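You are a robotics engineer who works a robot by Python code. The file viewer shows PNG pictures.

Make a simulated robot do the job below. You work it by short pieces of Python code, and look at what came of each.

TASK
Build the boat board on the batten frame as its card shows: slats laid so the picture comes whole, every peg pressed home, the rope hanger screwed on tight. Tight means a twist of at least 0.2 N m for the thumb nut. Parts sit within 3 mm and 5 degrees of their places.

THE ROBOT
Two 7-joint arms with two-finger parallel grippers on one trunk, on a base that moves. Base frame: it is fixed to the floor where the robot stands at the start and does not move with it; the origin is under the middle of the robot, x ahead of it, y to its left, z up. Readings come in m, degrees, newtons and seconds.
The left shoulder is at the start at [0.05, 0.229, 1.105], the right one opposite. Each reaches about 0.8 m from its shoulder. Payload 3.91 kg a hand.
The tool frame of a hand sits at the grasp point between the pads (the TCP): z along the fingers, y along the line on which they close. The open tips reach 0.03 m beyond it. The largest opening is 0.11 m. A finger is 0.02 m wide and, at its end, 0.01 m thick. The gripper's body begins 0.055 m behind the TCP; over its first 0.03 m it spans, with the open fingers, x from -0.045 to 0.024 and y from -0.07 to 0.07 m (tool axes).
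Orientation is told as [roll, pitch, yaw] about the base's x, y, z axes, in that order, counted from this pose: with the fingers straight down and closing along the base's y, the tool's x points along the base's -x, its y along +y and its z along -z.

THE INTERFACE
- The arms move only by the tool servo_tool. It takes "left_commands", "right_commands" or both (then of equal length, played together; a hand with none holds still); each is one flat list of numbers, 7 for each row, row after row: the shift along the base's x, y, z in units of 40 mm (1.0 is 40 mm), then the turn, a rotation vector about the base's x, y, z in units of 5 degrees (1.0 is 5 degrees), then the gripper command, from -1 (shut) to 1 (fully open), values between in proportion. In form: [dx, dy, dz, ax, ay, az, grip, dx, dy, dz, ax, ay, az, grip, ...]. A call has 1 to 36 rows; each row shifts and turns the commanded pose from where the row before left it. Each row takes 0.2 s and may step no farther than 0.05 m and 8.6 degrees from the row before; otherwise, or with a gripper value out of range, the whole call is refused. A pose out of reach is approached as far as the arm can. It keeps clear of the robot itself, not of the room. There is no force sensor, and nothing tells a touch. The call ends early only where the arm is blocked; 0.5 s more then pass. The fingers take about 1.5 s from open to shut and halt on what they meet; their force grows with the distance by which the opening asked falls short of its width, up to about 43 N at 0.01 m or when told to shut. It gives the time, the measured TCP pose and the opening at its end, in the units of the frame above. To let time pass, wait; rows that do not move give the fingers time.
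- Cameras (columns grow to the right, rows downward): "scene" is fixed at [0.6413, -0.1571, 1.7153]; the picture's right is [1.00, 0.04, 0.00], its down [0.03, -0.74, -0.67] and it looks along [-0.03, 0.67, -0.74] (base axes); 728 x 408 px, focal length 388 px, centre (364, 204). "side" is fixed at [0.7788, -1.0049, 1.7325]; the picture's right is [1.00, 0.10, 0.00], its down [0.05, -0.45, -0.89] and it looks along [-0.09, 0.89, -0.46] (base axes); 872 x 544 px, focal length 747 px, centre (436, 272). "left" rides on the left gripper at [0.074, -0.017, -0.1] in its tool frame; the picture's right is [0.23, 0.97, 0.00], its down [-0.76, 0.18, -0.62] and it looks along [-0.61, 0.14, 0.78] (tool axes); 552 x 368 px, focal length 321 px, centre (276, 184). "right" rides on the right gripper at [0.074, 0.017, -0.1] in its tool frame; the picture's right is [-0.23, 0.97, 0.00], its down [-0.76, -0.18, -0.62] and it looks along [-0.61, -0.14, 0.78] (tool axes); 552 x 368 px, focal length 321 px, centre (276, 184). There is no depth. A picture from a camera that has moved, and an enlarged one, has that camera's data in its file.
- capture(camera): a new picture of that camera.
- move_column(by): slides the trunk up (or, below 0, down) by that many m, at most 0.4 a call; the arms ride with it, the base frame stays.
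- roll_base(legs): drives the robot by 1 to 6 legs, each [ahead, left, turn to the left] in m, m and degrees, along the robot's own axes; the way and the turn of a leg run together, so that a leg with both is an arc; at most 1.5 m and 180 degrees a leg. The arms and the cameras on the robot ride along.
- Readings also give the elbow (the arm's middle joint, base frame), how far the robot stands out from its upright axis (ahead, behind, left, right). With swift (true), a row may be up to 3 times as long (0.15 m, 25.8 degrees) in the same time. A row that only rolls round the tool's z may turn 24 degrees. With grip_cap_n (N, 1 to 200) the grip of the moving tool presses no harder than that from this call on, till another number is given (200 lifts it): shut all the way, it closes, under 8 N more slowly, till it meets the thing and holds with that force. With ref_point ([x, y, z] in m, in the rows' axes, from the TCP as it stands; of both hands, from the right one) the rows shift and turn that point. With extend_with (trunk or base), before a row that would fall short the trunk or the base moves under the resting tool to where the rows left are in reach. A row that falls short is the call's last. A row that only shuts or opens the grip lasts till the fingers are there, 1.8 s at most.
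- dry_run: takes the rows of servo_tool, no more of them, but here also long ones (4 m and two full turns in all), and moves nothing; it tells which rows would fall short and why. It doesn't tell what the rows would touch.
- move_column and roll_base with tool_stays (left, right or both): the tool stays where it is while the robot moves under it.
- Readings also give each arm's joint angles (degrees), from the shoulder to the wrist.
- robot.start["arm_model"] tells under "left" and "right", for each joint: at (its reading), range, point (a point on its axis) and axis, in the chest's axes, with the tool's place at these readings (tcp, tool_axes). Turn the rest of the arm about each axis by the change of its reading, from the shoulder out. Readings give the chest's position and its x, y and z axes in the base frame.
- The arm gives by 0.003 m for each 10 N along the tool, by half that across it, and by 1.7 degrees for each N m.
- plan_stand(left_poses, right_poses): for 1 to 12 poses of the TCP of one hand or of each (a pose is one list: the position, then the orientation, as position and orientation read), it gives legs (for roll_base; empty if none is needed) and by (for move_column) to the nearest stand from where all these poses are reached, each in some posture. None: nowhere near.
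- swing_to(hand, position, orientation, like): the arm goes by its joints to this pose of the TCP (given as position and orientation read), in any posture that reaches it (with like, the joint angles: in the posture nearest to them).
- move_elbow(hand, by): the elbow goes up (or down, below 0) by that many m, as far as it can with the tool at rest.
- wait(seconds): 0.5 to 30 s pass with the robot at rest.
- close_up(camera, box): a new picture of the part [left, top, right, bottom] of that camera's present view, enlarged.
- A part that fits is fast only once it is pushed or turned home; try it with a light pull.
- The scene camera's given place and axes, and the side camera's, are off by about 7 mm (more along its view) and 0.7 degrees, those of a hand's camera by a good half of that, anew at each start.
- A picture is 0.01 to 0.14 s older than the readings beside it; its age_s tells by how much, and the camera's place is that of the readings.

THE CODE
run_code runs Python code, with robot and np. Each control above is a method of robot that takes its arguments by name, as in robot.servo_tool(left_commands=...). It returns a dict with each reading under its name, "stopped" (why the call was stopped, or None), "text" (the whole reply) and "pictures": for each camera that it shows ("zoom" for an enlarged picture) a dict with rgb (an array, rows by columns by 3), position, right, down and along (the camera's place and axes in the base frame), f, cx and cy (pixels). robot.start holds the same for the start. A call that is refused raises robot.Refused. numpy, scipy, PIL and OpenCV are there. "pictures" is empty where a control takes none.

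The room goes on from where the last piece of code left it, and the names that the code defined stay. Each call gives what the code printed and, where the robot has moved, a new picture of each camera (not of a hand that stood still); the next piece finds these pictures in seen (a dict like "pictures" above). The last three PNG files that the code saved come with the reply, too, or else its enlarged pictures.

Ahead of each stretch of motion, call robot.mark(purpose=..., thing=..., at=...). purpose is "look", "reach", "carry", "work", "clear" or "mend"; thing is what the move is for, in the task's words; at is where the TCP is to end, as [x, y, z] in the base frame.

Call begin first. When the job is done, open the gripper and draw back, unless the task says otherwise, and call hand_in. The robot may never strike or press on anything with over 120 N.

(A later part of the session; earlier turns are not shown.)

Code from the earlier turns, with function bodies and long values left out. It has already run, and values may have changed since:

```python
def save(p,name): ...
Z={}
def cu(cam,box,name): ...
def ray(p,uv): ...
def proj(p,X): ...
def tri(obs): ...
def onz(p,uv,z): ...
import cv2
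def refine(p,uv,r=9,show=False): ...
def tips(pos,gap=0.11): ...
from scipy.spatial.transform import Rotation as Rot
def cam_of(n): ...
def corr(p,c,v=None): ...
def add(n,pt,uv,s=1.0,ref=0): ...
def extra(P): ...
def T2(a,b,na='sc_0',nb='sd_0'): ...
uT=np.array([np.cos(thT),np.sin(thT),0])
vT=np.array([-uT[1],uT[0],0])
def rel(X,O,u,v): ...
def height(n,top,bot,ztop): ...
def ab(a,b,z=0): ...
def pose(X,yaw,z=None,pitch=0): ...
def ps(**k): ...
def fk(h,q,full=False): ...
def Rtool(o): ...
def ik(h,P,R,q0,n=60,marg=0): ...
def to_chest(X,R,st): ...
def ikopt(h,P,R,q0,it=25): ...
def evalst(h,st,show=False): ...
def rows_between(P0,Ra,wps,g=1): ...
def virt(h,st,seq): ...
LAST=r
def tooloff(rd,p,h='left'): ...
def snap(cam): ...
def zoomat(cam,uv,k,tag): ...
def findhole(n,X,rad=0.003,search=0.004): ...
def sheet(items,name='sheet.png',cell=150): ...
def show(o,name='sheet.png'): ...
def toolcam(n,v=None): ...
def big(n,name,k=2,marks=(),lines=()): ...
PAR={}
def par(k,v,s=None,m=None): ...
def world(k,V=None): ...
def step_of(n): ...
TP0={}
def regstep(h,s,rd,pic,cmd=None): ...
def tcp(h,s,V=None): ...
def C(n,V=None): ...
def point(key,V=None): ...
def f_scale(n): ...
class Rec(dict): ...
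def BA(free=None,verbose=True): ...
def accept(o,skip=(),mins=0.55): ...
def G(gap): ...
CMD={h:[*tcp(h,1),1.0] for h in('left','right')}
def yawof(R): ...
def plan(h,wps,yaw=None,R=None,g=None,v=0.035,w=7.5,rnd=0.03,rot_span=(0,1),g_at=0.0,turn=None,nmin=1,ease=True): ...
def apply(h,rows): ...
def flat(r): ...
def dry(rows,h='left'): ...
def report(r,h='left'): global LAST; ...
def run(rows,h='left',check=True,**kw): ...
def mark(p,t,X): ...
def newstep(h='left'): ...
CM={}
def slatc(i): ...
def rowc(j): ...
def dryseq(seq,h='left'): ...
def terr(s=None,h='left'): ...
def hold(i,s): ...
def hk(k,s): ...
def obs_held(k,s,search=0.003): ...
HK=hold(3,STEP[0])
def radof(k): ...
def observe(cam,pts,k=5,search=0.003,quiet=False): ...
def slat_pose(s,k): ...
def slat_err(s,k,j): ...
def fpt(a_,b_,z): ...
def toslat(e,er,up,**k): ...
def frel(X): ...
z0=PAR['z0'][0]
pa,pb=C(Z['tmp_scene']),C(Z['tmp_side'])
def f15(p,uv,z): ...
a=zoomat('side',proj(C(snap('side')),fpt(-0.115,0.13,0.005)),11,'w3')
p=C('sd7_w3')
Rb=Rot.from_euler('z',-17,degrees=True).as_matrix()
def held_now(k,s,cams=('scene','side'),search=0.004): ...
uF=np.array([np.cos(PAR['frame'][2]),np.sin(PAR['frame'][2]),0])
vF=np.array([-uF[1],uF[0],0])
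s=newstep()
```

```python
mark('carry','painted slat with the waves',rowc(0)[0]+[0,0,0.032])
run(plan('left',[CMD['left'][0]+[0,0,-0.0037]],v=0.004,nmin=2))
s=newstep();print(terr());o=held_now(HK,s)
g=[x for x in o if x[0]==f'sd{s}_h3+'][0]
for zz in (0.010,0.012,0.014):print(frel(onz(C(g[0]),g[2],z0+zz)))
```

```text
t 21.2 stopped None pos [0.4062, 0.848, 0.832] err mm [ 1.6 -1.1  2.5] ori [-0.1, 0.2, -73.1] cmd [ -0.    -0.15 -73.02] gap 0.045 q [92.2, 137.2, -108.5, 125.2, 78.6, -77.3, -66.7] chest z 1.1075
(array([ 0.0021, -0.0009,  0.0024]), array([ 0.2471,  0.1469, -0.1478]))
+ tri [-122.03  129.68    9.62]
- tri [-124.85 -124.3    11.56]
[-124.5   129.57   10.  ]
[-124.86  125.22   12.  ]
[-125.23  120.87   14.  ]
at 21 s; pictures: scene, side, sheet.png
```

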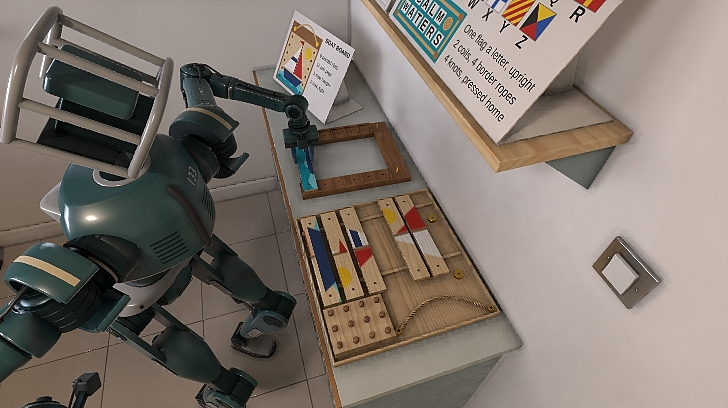

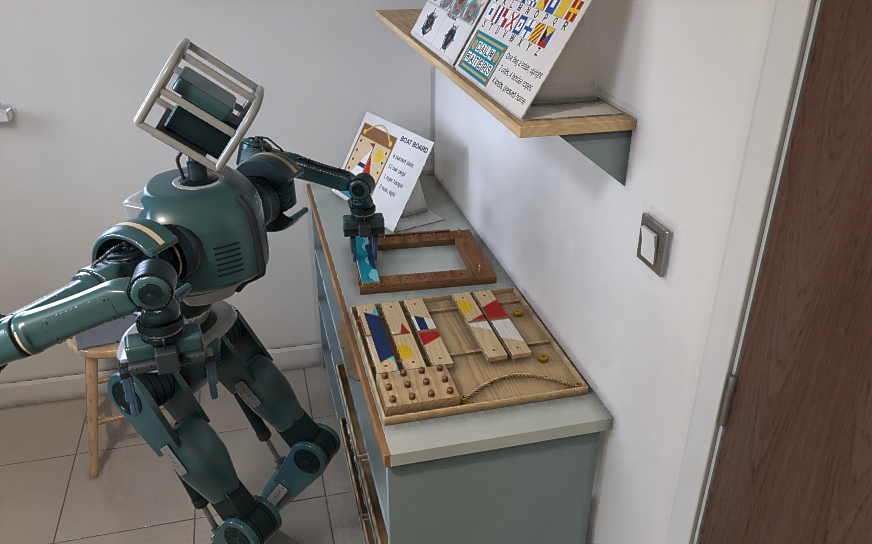

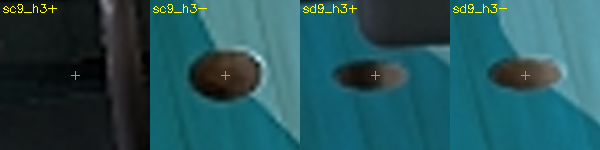

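```python
TH=0.012
def slat_err(s,k,j):
    c,d=slat_pose(s,k);rc,ry=rowc(j);t=np.radians(ry);u=np.array([np.cos(t),np.sin(t),0]);v=np.array([-u[1],u[0],0])
    if d@v<0:d=-d
    dy=np.degrees(np.arctan2(-d@u,d@v));tilt=np.degrees(np.arcsin(d[2]));e=c-rc-[0,0,TH]
    print('slat off: across %.2f along %.2f up %.2f mm, yaw %.2f tilt %.2f'%(e@u*1e3,e@v*1e3,e[2]*1e3,dy,tilt))
    return e,np.array([0,0,dy])+u*tilt
def griprow(g): return np.array([[0,0,0,0,0,0,g]],float)
P0=CMD['left'][0]
mark('clear','painted slat with the waves',P0+[0,0,0.04])
run(np.r_[[[0,0,0.0015/0.04,0,0,0,-1]],griprow(G(0.054))])
c,y=slatc(5);e=np.array([0.001,0,0.0002])
T=c+0.0012*uT+[0,0,0.033]-e;P0=CMD['left'][0]
mark('reach','painted slat with the red and white sails',c+[0,0,0.022])
run(plan('left',[P0+[0,0,0.05],T+[0,0,0.045],T],yaw=y-90,g=G(0.049),g_at=0.3,rot_span=(0.1,0.85)))
s=newstep();print(terr())
def edges(n,c,y,offs,ts,srch=0.002):
    p=C(n);im=cv2.GaussianBlur(np.asarray(Z[n]['rgb']).astype(np.float32),(0,0),0.8);im=np.log(im+8);Rz=Rot.from_euler('z',y,degrees=True);out=[]
    from scipy.ndimage import map_coordinates
    for o_ in offs:
        d=np.arange(-srch,srch,0.00005);acc=np.zeros(len(d));cnt=0
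        for t in ts:
            uv=proj(p,c+Rz.apply(np.c_[o_+d,t+0*d,0*d]))-.5
            if uv.min()<0 or uv[:,0].max()>im.shape[1]-1 or uv[:,1].max()>im.shape[0]-1: continue
            acc+=np.linalg.norm(np.gradient(np.stack([map_coordinates(im[...,k],uv[:,::-1].T,order=1) for k in range(3)],1),axis=0),axis=1);cnt+=1
        out.append(round(1000*(o_+d[np.argmax(acc)]),2) if cnt else None)
    return out
a=zoomat('left',(255,100),2.2,'g');p=C(a)
L=[proj(p,np.array([c+Rot.from_euler('z',y,degrees=True).apply([x,t,0]) for t in(-0.06,0.04)])) for x in(-0.0794,-0.0334,-0.023,0.023)]
print(edges(a,c,y,[-0.0794,-0.0334,-0.023,0.023],np.arange(0.018,0.045,0.002)))
big(a,'g.png',2,[proj(p,point(('fing','left',s,sy,sx))) for sy in(-1,1) for sx in(-1,1)],L)
P,R=tcp('left',s);print((P-c)@uT,(P-c)@vT,(P-c)[2])
par('row0',[*rowc(0)[0][:2],PAR['frame'][2]],[0.001,0.001,0.01])
```

```text
t 21.9 stopped None pos [0.4052, 0.8496, 0.8306] err mm [ 0.6  0.5 -0.4] ori [0.0, 0.3, -73.1] cmd [ -0.    -0.15 -73.02] gap 0.054 q [92.2, 137.2, -108.6, 125.3, 78.4, -77.1, -66.6] chest z 1.1073
t 26.0 stopped None pos [0.7908, 0.5573, 0.8385] err mm [-1.5  1.2  0.4] ori [0.1, 0.1, -70.1] cmd [  0.     0.   -70.09] gap 0.0492 q [84.9, 43.8, -96.7, 61.7, 91.4, -79.3, -35.4] chest z 1.1068
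(array([-0.0001,  0.0005,  0.0002]), array([ 0.1984, -0.058 , -0.0475]))
[None, np.float64(-32.4), np.float64(-23.35), np.float64(22.75)]
0.00030775088128828754 0.0008093037203860723 0.03304039679379578
at 26 s; pictures: scene, left, side, g.png
```

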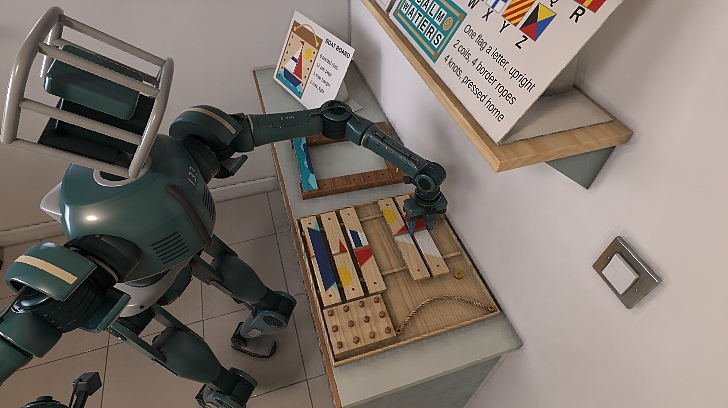

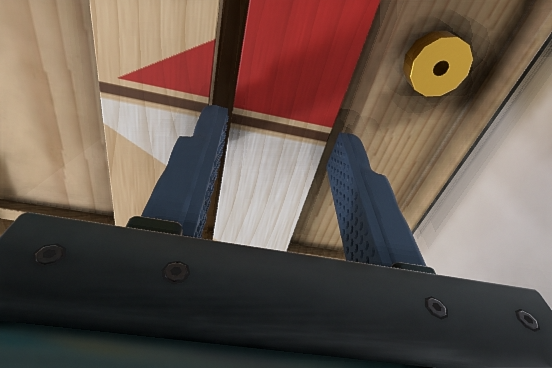

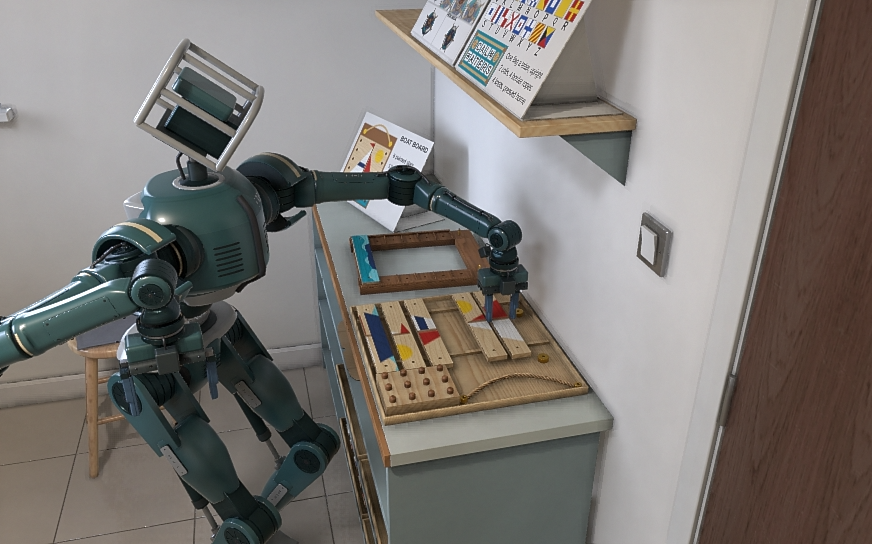

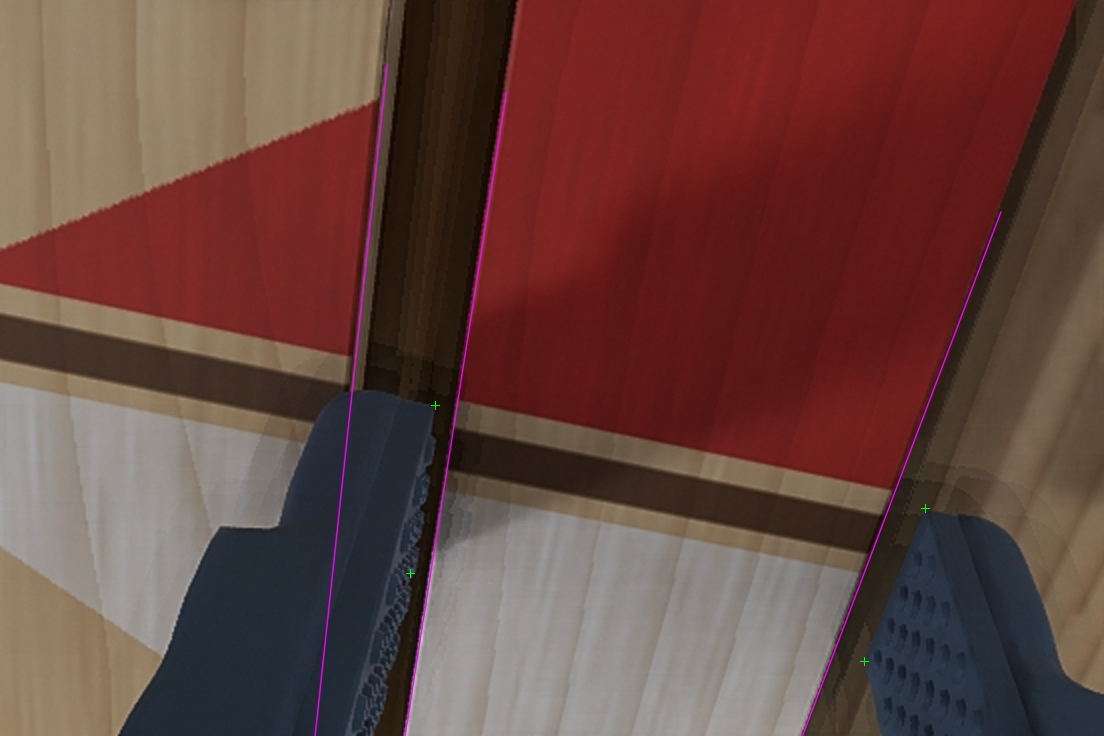

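```python
P0=CMD['left'][0];g=CMD['left'][2]
rows=np.array([np.r_[(0.0008*uT+[0,0,-0.0005])/0.04,0,0,0,g],[0,0,-0.003/0.04,0,0,0,g],[0,0,-0.004/0.04,0,0,0,g],[0,0,-0.0035/0.04,0,0,0,g]])
run(rows)
s=newstep();print(terr())
a=zoomat('left',(255,100),2.2,'g');p=C(a)
print(edges(a,c,y,[-0.0794,-0.0334,-0.023,0.023],np.arange(0.018,0.04,0.002)))
big(a,'g.png',2)
o=observe('scene',['S4','S10','S5','S11','H0','H6'],k=6)+observe('side',['S4','S10','S5','S11','H0','H6'],k=6)
```

```text
t 27.1 stopped None pos [0.7925, 0.5575, 0.8354] err mm [-0.6  1.2  8.3] ori [0.0, -0.1, -70.3] cmd [  0.     0.   -70.09] gap 0.0492 q [84.2, 43.3, -96.2, 60.2, 91.6, -79.1, -36.4] chest z 1.1071
(array([0.0005, 0.0004, 0.0084]), array([-0.0894, -0.0393, -0.2129]))
[None, np.float64(-32.4), np.float64(-23.55), np.float64(24.05)]
scene S4 [387. 205.] score 1.26 off mm [-0. -0.]
scene S10 [419. 270.] score 1.28 off mm [-0.  0.]
scene S5 [404. 201.] score 0.83 off mm [-0.1  0.1]
scene S11 [438. 266.] score 1.24 off mm [-0.   0.1]
scene H0 [299. 137.] score 0.40 off mm [1.6 3.4]
scene H6 [310. 185.] score 1.07 off mm [-0.  -1.5]
side S4 [463. 298.] score 0.98 off mm [-0.2 -0.1]
side S10 [494. 350.] score 1.04 off mm [-0.   0.1]
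side S5 [485. 296.] score 0.55 off mm [-0.6 -0.3]
side S11 [518. 347.] score 0.98 off mm [-0.   0.1]
side H0 [360. 239.] score 0.90 off mm [ 0.1 -1.9]
side H6 [370. 278.] score 0.77 off mm [-0.  -1.8]
at 27 s; pictures: scene, side, g.png
```

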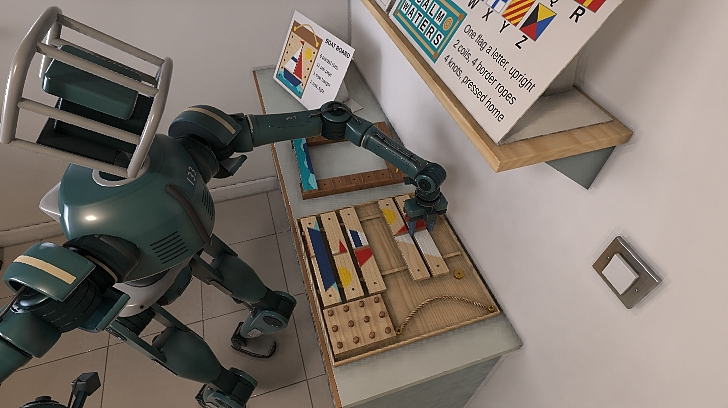

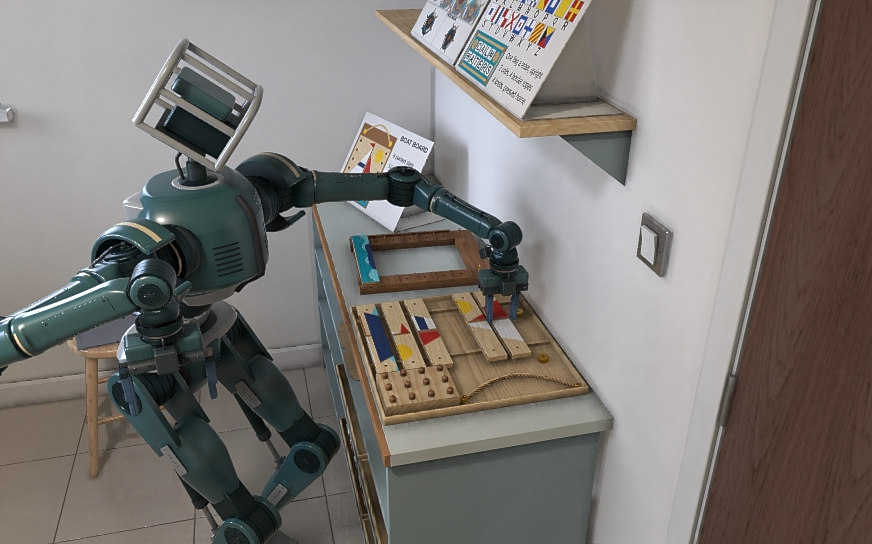

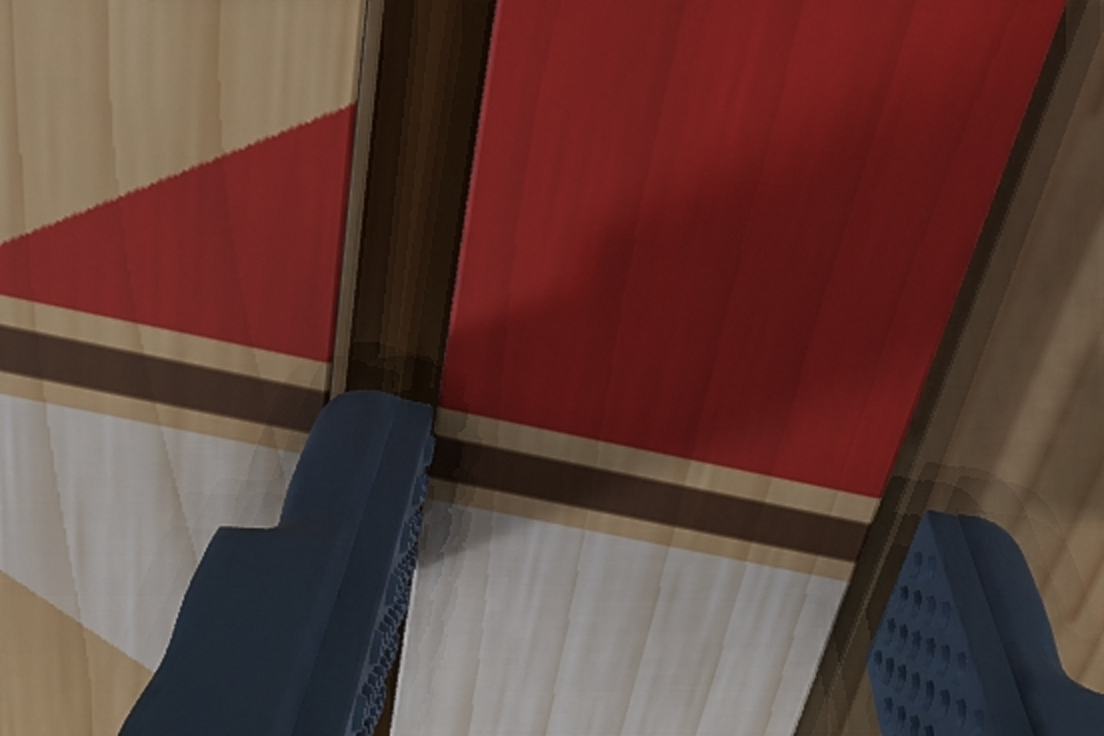

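```python
def world(k,V=None,_w=world):
    if k[0]=='H': return _w(k,V)+[0,0,0.002]
    return _w(k,V)
mark('mend','painted slat with the red and white sails',c+[0,0,0.022])
g=CMD['left'][2]
run(np.array([[0,0,0.0085/0.04,0,0,0,g],np.r_[(-0.0005*uT+[0,0,0.0007])/0.04,0,0,0,g]]))
s=newstep();print(terr())
a=zoomat('left',(220,105),6,'g');p=C(a)
print(edges(a,c,y,[-0.0334,-0.023],np.arange(0.014,0.024,0.001)))
P,R=tcp('left',s);print((P-c)@uT,(P-c)@vT,(P-c)[2])
big(a,'g.png',2,[proj(p,P+R@np.array([0.01,-0.0246-d,0.03])) for d in(0,0.01)])
```

```text
t 27.8 stopped None pos [0.7933, 0.5563, 0.8372] err mm [0.7 0.1 0.9] ori [0.1, 0.1, -70.2] cmd [  0.     0.   -70.09] gap 0.0492 q [85.3, 43.6, -98.2, 61.3, 92.4, -78.3, -35.6] chest z 1.1072
(array([ 0.0012,  0.0002, -0.0002]), array([ 0.1154, -0.113 , -0.1119]))
[np.float64(-31.45), np.float64(-22.35)]
0.0017740532159484955 0.00012355273623023544 0.030806178559033226
at 28 s; pictures: scene, side, g.png
```

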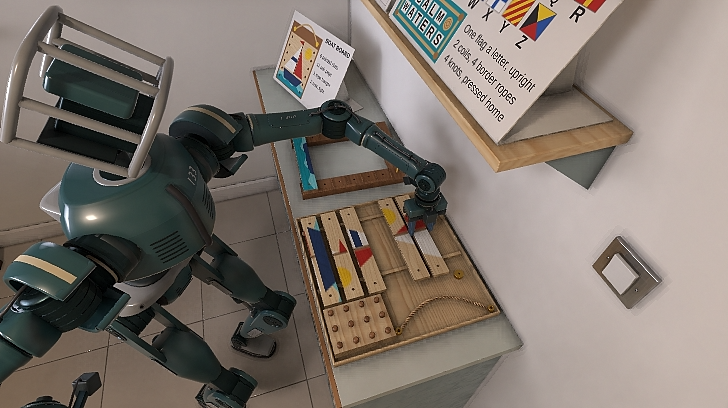

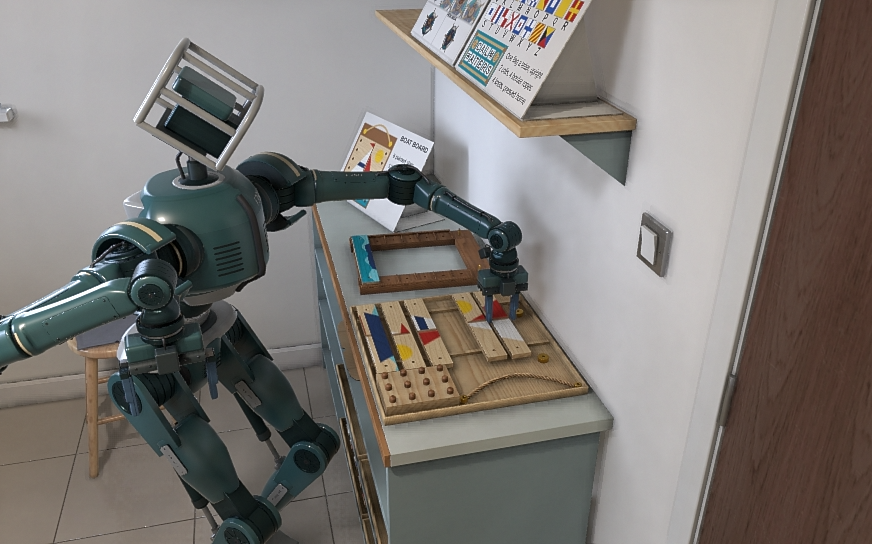

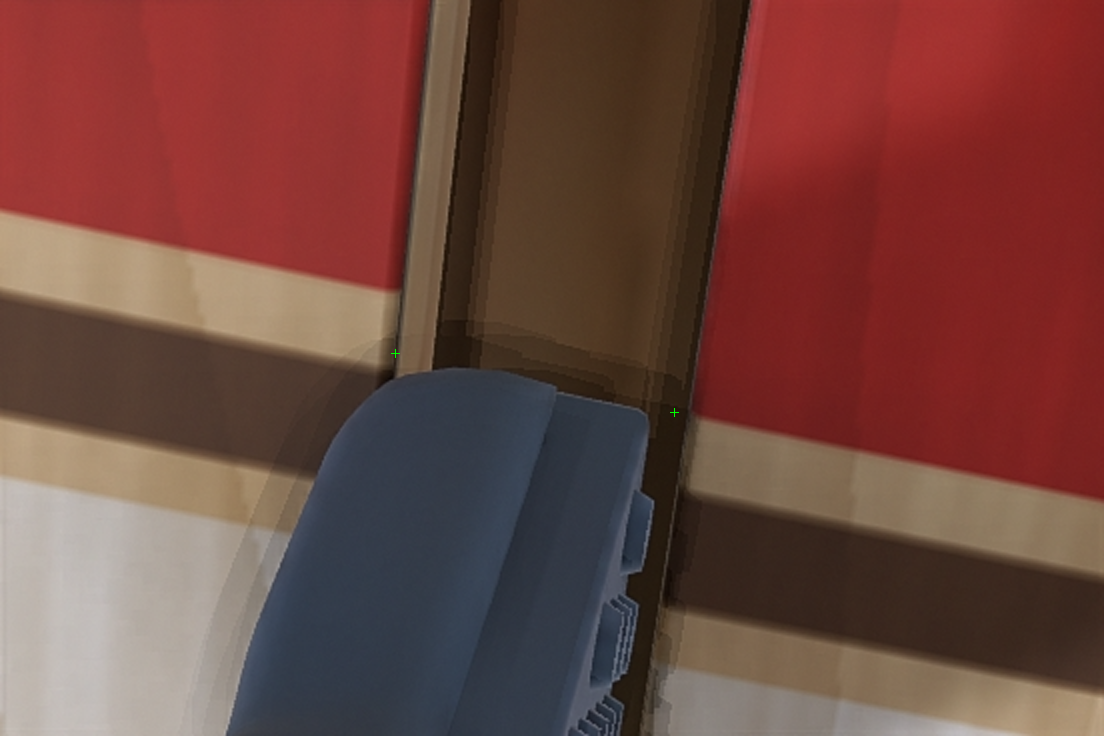

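```python
mark('reach','painted slat with the red and white sails',c+[0,0,0.022])
run(np.array([np.r_[(0.0002*uT+[0,0,-0.0015])/0.04,0,0,0,g],[0,0,-0.002/0.04,0,0,0,g],[0,0,-0.002/0.04,0,0,0,g]]))
s=newstep();print(terr())
a=zoomat('left',(220,105),6,'g');p=C(a)
P,R=tcp('left',s);print((P-c)@uT,(P-c)@vT,(P-c)[2])
big(a,'g.png',2,[proj(p,P+R@np.array([0.01,-0.0246-d,0.03])) for d in(0,0.01)])
```

```text
t 28.6 stopped None pos [0.7936, 0.5564, 0.837] err mm [0.8 0.2 6.2] ori [0.0, 0.0, -70.3] cmd [  0.     0.   -70.09] gap 0.0493 q [85.1, 43.3, -98.0, 60.6, 92.6, -78.4, -36.1] chest z 1.108
(array([ 0.0011, -0.    ,  0.0055]), array([-0.0649,  0.0084, -0.2069]))
0.001747441478101699 -7.01197116045726e-05 0.030962868920161202
at 29 s; pictures: scene, side, g.png
```

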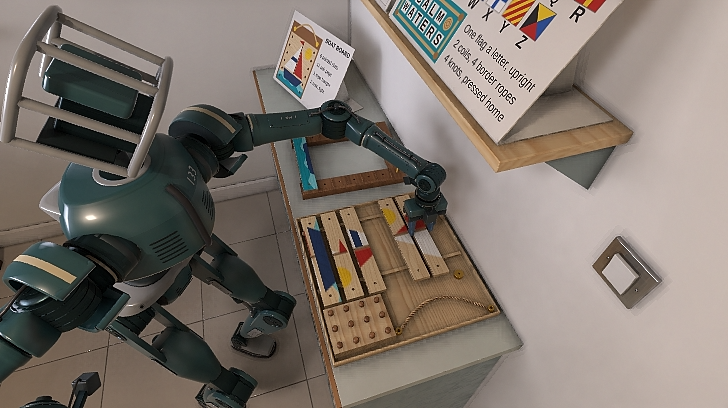

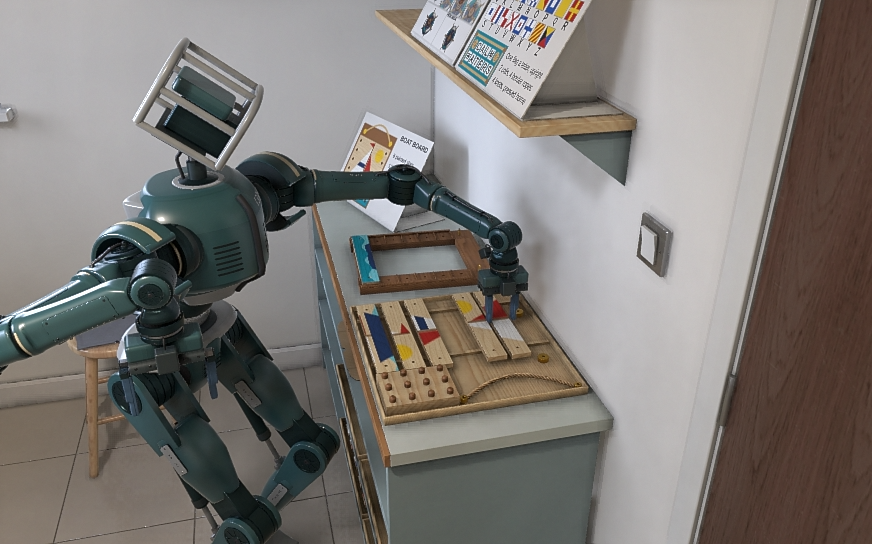

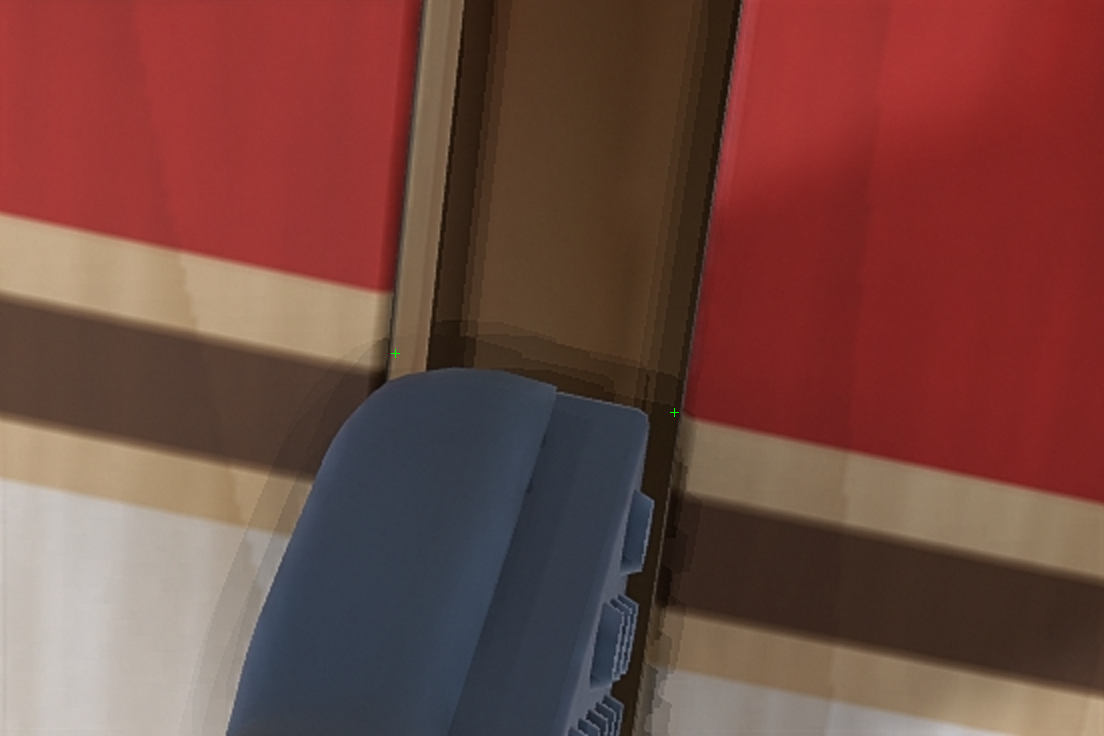

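```python
def R_(d,g=None,rot=(0,0,0)): return np.r_[np.array(d)/0.04,np.array(rot)/5,CMD['left'][2] if g is None else g]
up=lambda z:np.array([0,0,z])
mark('work','painted slat with the red and white sails (slide it free of its neighbour)',c+0.0095*uT+[0,0,0.03])
run(np.array([R_(up(0.0065)),R_(0.0035*uT),R_(up(-0.0035)),R_(0.002*uT),R_(0.003*uT),R_(up(0)),R_(up(0.0045)),R_(-0.005*uT)]))
s=newstep();print(terr())
a=zoomat('left',(220,105),6,'g');p=C(a)
P,R=tcp('left',s);print((P-c)@uT,(P-c)@vT,(P-c)[2])
big(a,'g.png',2,[proj(p,P+R@np.array([0.01,-0.0246-d,0.03])) for d in(0,0.01)])
o=observe('scene',['S4','S10','S5','S11'],k=6,search=0.007)+observe('side',['S4','S10','S5','S11'],k=6,search=0.007)
```

```text
t 30.6 stopped None pos [0.7962, 0.5576, 0.8388] err mm [0.1 0.2 0.5] ori [0.2, 0.1, -70.2] cmd [  0.     0.   -70.09] gap 0.0492 q [85.1, 42.9, -97.5, 59.7, 92.1, -78.9, -36.6] chest z 1.1093
(array([0.0014, 0.0004, 0.0003]), array([ 0.15  , -0.1583, -0.1112]))
0.005700563300467987 0.0002766511102548873 0.03325329045286918
scene S4 [387. 205.] score 1.28 off mm [0.2 0.1]
scene S10 [419. 270.] score 1.29 off mm [0.2 0.1]
scene S5 [404. 201.] score 0.92 off mm [ 2.8 -0.6]
scene S11 [438. 266.] score 1.24 off mm [ 3.1 -0.8]
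side S4 [463. 298.] score 0.98 off mm [0. 0.]
side S10 [494. 350.] score 1.06 off mm [0.2 0. ]
side S5 [485. 296.] score 0.70 off mm [ 3.2 -0.5]
side S11 [518. 347.] score 0.95 off mm [ 3.1 -0.4]
at 31 s; pictures: scene, left, side, g.png
```

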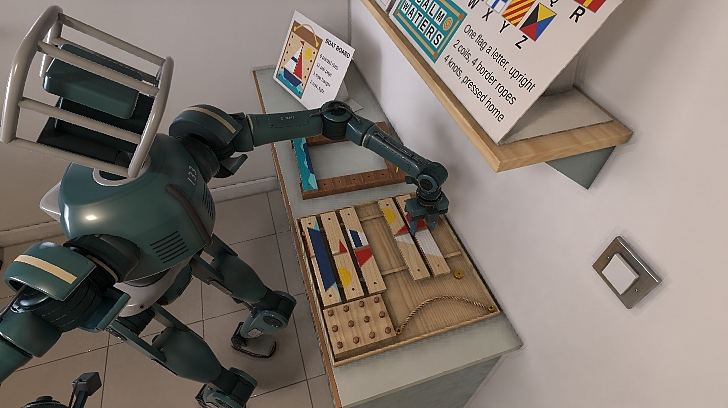

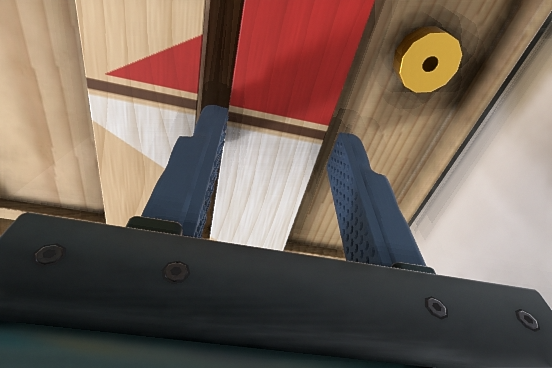

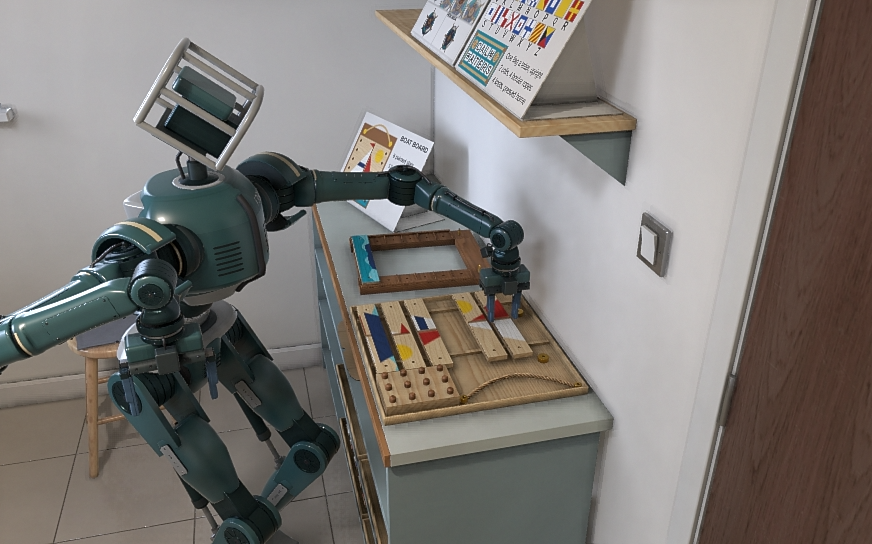

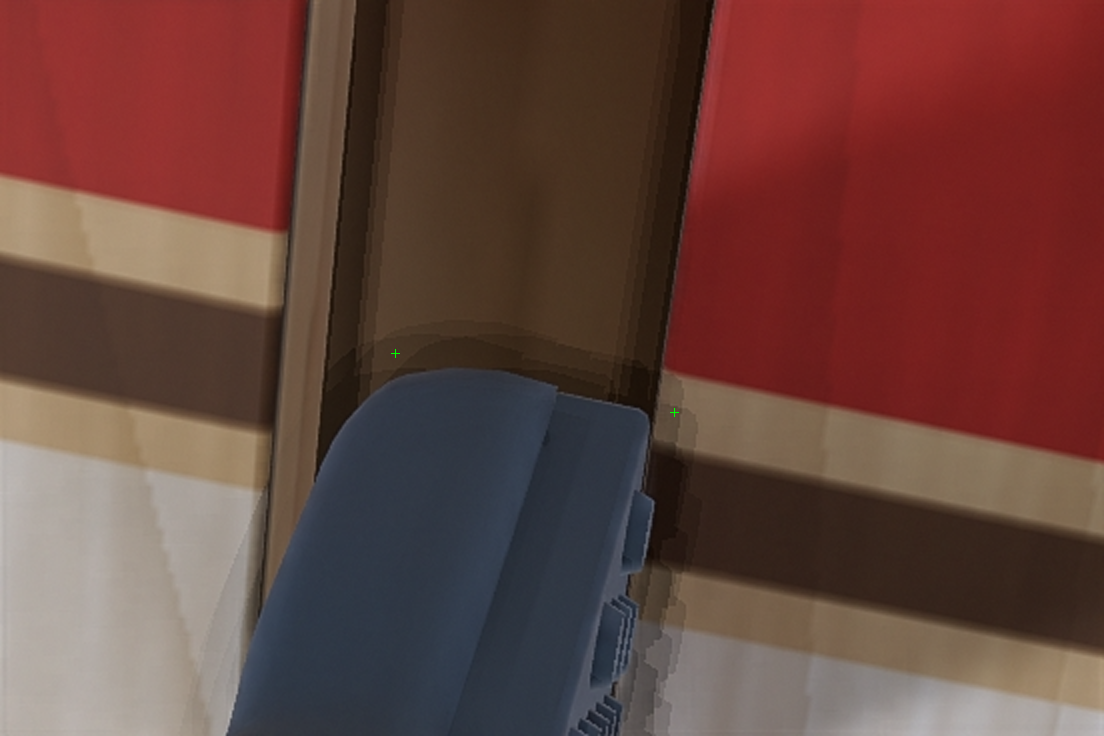

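```python
c5=c+0.0032*uT
mark('reach','painted slat with the red and white sails',c5+[0,0,0.022])
run(np.array([R_(-0.002*uT+up(-0.001)),R_(up(-0.004)),R_(up(-0.006))]))
print(LAST['left_position'][2]-c[2])
assert LAST['left_position'][2]-CMD['left'][0][2]<0.003
run(griprow(-1))
s=newstep();print(terr())
def hold(i,s,c=None):
    P,R=tcp('left',s);c=slatc(i)[0] if c is None else c;loc=R.T@(c-P);loc[1]=0
    Rs=R.T@Rtool([0,0,yawof(R)[2]]);rv=Rot.from_matrix(Rs).as_rotvec()
    par(f'h{i}',np.r_[loc,0,rv[1],0.002],[0.0008,0.00015,0.0008,0.003,0.005,0.004]);return f'h{i}'
HK=hold(5,s,c5);o=obs_held(HK,s);accept(o,mins=0.85);BA(verbose=0);print(PAR[HK])
rc,ry=rowc(2);P0=CMD['left'][0];e=np.array([0.0015,-0.0004,0.0008])
def slat_target(k,j,yaw,up_):
    rc,ry=rowc(j);v=PAR[k];R=Rtool([0,0,yaw+np.degrees(v[5])]);return rc+[0,0,TH+up_]-R@v[:3],R
T,R=slat_target(HK,2,ry+90,0.009);T=T-e
M=ab(0.80,0.42,0.895)
rows=plan('left',[P0+up(0.06),M,T+up(0.045),T],R=R,turn=170,rot_span=(0.12,0.9),w=8.3,rnd=0.05)
print(len(rows),dry(rows[:36]))
Pp,Rp=CMD['left'][0].copy(),CMD['left'][1].copy()
for r_ in rows:
    Pp=Pp+r_[:3]*0.04;Rp=Rot.from_rotvec(np.radians(r_[3:6]*5)).as_matrix()@Rp;ends=[Pp+Rp@np.array([sx*0.15,sy*0.023,0.034]) for sx in(1,-1) for sy in(1,-1)]
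    print('a %.3f b %.3f z %.3f yaw %.0f  max a %.3f min a %.3f max b %.3f'%(Pp@uT,Pp@vT,Pp[2],yawof(Rp)[2],max(x@uT for x in ends),min(x@uT for x in ends),max(x@vT for x in ends)))
```

```text
t 31.5 stopped None pos [0.7938, 0.5572, 0.8281] err mm [-0.4  0.5  0.8] ori [0.2, 0.1, -70.2] cmd [  0.     0.   -70.09] gap 0.0492 q [83.9, 43.0, -97.5, 59.9, 91.8, -77.7, -36.3] chest z 1.1093
0.02282968978511013
t 32.2 stopped None pos [0.7938, 0.557, 0.8281] err mm [-0.4  0.3  0.8] ori [0.1, 0.1, -70.2] cmd [  0.     0.   -70.09] gap 0.0449 q [83.9, 42.9, -97.4, 59.8, 91.8, -77.8, -36.3] chest z 1.1093
(array([0.0009, 0.0004, 0.0002]), array([ 0.1225, -0.0315, -0.1285]))
scene h5+ [405. 201.] score 1.10 off mm [-0.6 -0.3]
scene h5- [439. 266.] score 1.23 off mm [ 0.2 -0.5]
side h5+ [486. 295.] score 0.37 off mm [-0.9 -2.1]
side h5- [519. 347.] score 0.95 off mm [ 0.1 -0.3]
worst [(1.3, 'sc_frame'), (1.3, 'l1_fB'), (1.0, 'l1_fA'), (0.9, 'sd2_S3')]
[-0.0003 -0.      0.0221  0.     -0.0015 -0.0007]
31 every row is in reach
a 0.936 b 0.253 z 0.830 yaw -70  max a 0.959 min a 0.913 max b 0.403
a 0.936 b 0.253 z 0.840 yaw -70  max a 0.959 min a 0.913 max b 0.403
a 0.936 b 0.254 z 0.855 yaw -70  max a 0.959 min a 0.913 max b 0.404
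a 0.931 b 0.259 z 0.872 yaw -70  max a 0.954 min a 0.908 max b 0.409
a 0.922 b 0.271 z 0.883 yaw -69  max a 0.948 min a 0.896 max b 0.421
a 0.911 b 0.285 z 0.888 yaw -61  max a 0.957 min a 0.864 max b 0.436
a 0.899 b 0.299 z 0.889 yaw -53  max a 0.965 min a 0.832 max b 0.449
a 0.887 b 0.313 z 0.890 yaw -45  max a 0.972 min a 0.802 max b 0.459
a 0.875 b 0.328 z 0.891 yaw -37  max a 0.977 min a 0.773 max b 0.466
a 0.863 b 0.342 z 0.891 yaw -29  max a 0.980 min a 0.747 max b 0.470
a 0.852 b 0.357 z 0.892 yaw -20  max a 0.981 min a 0.722 max b 0.471
a 0.840 b 0.371 z 0.893 yaw -12  max a 0.979 min a 0.701 max b 0.471
a 0.828 b 0.386 z 0.893 yaw -4  max a 0.974 min a 0.682 max b 0.468
a 0.818 b 0.401 z 0.894 yaw 4  max a 0.968 min a 0.667 max b 0.465
a 0.809 b 0.418 z 0.894 yaw 12  max a 0.960 min a 0.657 max b 0.461
a 0.802 b 0.435 z 0.894 yaw 20  max a 0.952 min a 0.652 max b 0.458
a 0.797 b 0.453 z 0.894 yaw 28  max a 0.948 min a 0.645 max b 0.497
a 0.793 b 0.471 z 0.893 yaw 36  max a 0.944 min a 0.643 max b 0.535
a 0.791 b 0.490 z 0.893 yaw 44  max a 0.937 min a 0.645 max b 0.572
a 0.788 b 0.508 z 0.892 yaw 52  max a 0.927 min a 0.649 max b 0.608
a 0.786 b 0.527 z 0.891 yaw 60  max a 0.915 min a 0.657 max b 0.642
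a 0.783 b 0.545 z 0.891 yaw 69  max a 0.900 min a 0.667 max b 0.673
a 0.781 b 0.564 z 0.890 yaw 77  max a 0.883 min a 0.679 max b 0.702
a 0.779 b 0.582 z 0.889 yaw 85  max a 0.863 min a 0.694 max b 0.728
a 0.776 b 0.601 z 0.889 yaw 93  max a 0.842 min a 0.710 max b 0.751
a 0.774 b 0.619 z 0.887 yaw 101  max a 0.820 min a 0.727 max b 0.771
a 0.771 b 0.637 z 0.882 yaw 107  max a 0.803 min a 0.740 max b 0.788
a 0.770 b 0.650 z 0.869 yaw 107  max a 0.801 min a 0.738 max b 0.801
a 0.769 b 0.653 z 0.854 yaw 107  max a 0.801 min a 0.737 max b 0.804
a 0.769 b 0.653 z 0.845 yaw 107  max a 0.801 min a 0.737 max b 0.804
a 0.769 b 0.653 z 0.842 yaw 107  max a 0.801 min a 0.737 max b 0.804
at 32 s; pictures: scene, left, side, 321_zoom.png, 323_zoom.png, 324_zoom.png
```

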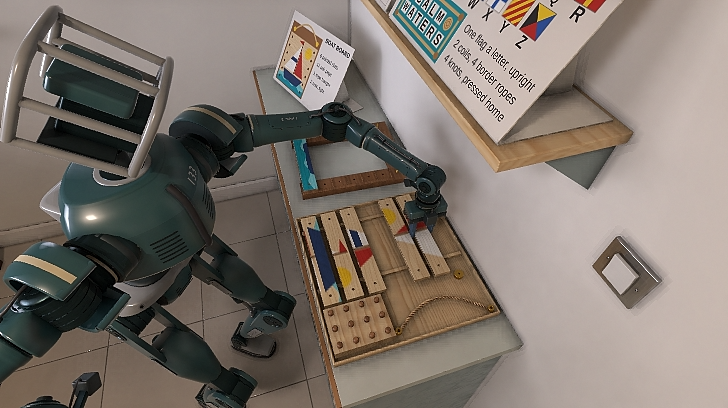

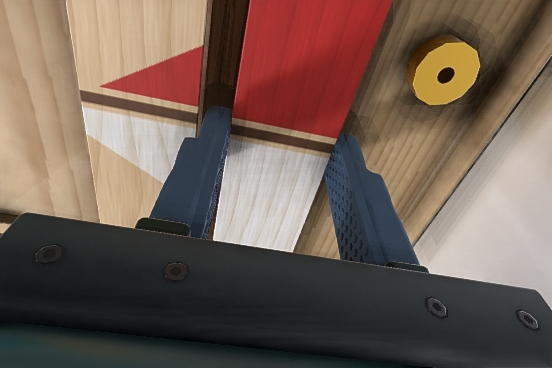

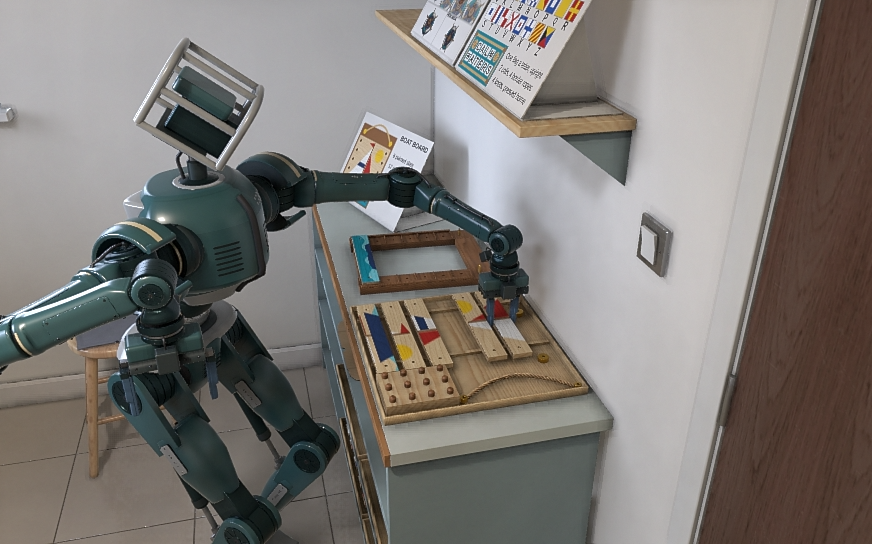

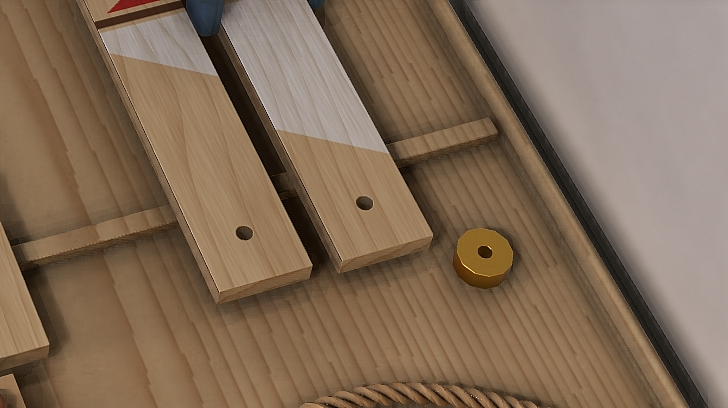

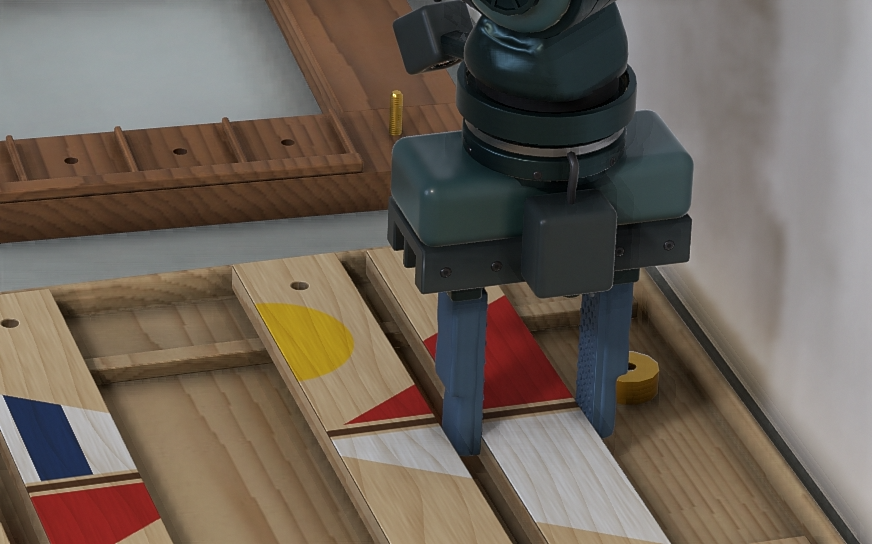

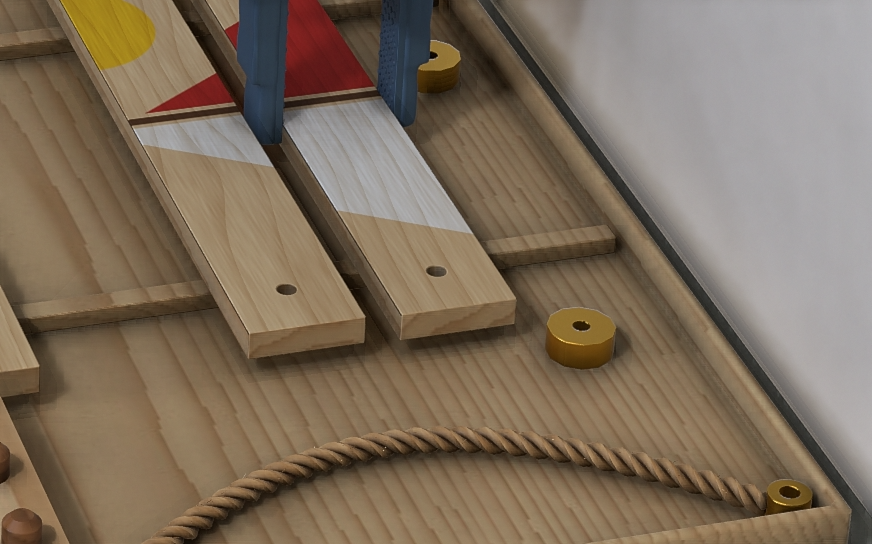

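```python
mark('carry','painted slat with the red and white sails',rc+[0,0,0.034])
run(rows)
def measure_slat(k,j,mins=0.85):
    s=newstep();o=obs_held(k,s,0.004);o+=observe('left',[f'F{i}' for i in range(12)],quiet=True);show(o);accept(o,mins=mins);BA(verbose=0);print(terr());return slat_err(s,k,j)
e_,er_=measure_slat(HK,2)
```

```text
t 38.7 stopped None pos [0.5001, 0.877, 0.8413] err mm [-0.8  0.9 -0.4] ori [0.0, 0.0, 106.6] cmd [  0.     0.   106.52] gap 0.0448 q [94.9, 119.4, -106.5, 108.2, 83.7, -79.2, 113.1] chest z 1.1066
scene h5+ [339. 177.] score 1.33 off mm [-0.4 -0.3]
scene h5- [325. 131.] score 0.30 off mm [ 1.9 -4.7]
side h5+ [407. 272.] score 0.97 off mm [-0.6 -0.2]
side h5- [394. 234.] score 0.88 off mm [-0.6 -0.4]
worst [(1.3, 'sc_frame'), (1.3, 'l1_fB'), (0.9, 'sd2_S3'), (0.9, 'l1_fA')]
(array([ 0.0004,  0.0012, -0.0007]), array([0.0513, 0.0117, 0.0413]))
slat off: across -0.74 along 2.07 up 7.63 mm, yaw 0.05 tilt 0.16
at 39 s; pictures: scene, left, side, sheet.png
```

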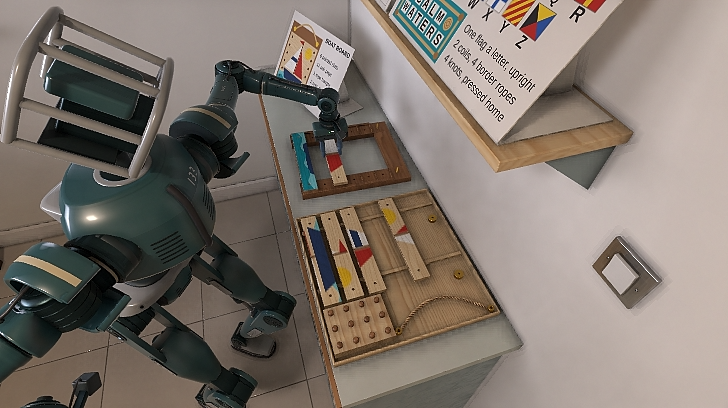

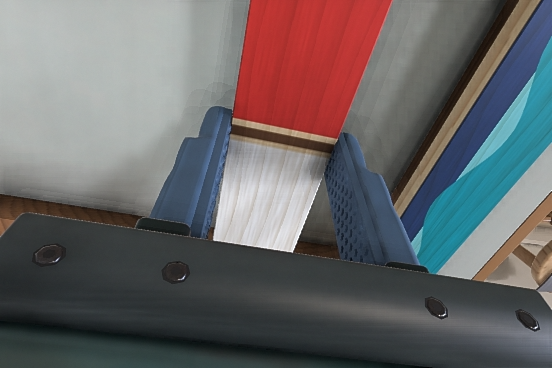

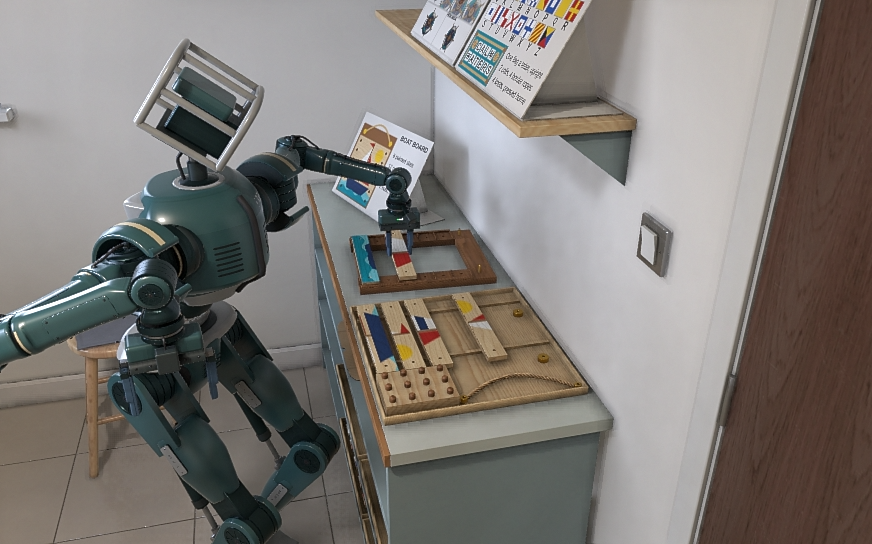

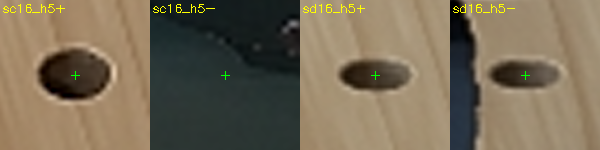

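```python
def settle_rows(e_,er_,up_=0.0,free=0.0015):
    dz=-e_[2]+up_;lat=np.array([-e_[0],-e_[1],0]);n=max(2,int(np.ceil(abs(dz+free)/0.003)))
    return np.array([R_(lat+up(-free),rot=-er_),R_(up(0))]+[R_(up((dz+free)/n))]*n)
run(settle_rows(e_,er_))
e_,er_=measure_slat(HK,2)
```

```text
t 40.0 stopped None pos [0.5023, 0.8751, 0.8347] err mm [0.1 0.8 0.6] ori [0.0, 0.1, 106.5] cmd [ -0.     0.16 106.47] gap 0.0449 q [94.8, 118.8, -107.6, 107.9, 83.6, -78.0, 113.6] chest z 1.1067
scene h5+ [340. 179.] score 1.31 off mm [-0.1 -1.2]
scene h5- [326. 133.] score 0.39 off mm [ 0.6 -4.9]
side h5+ [407. 274.] score 0.95 off mm [-0.1 -1.6]
side h5- [394. 236.] score 0.91 off mm [-0.1  1.5]
worst [(5.3, 'sd17_h5-'), (2.6, 'sd17_h5+'), (1.5, 'sd16_h5-'), (1.3, 'sc_frame')]
(array([0.0008, 0.0018, 0.0011]), array([-0.0305,  0.034 ,  0.0675]))
slat off: across 0.51 along 0.53 up 1.82 mm, yaw 0.04 tilt -0.26
at 40 s; pictures: scene, left, side, sheet.png
```

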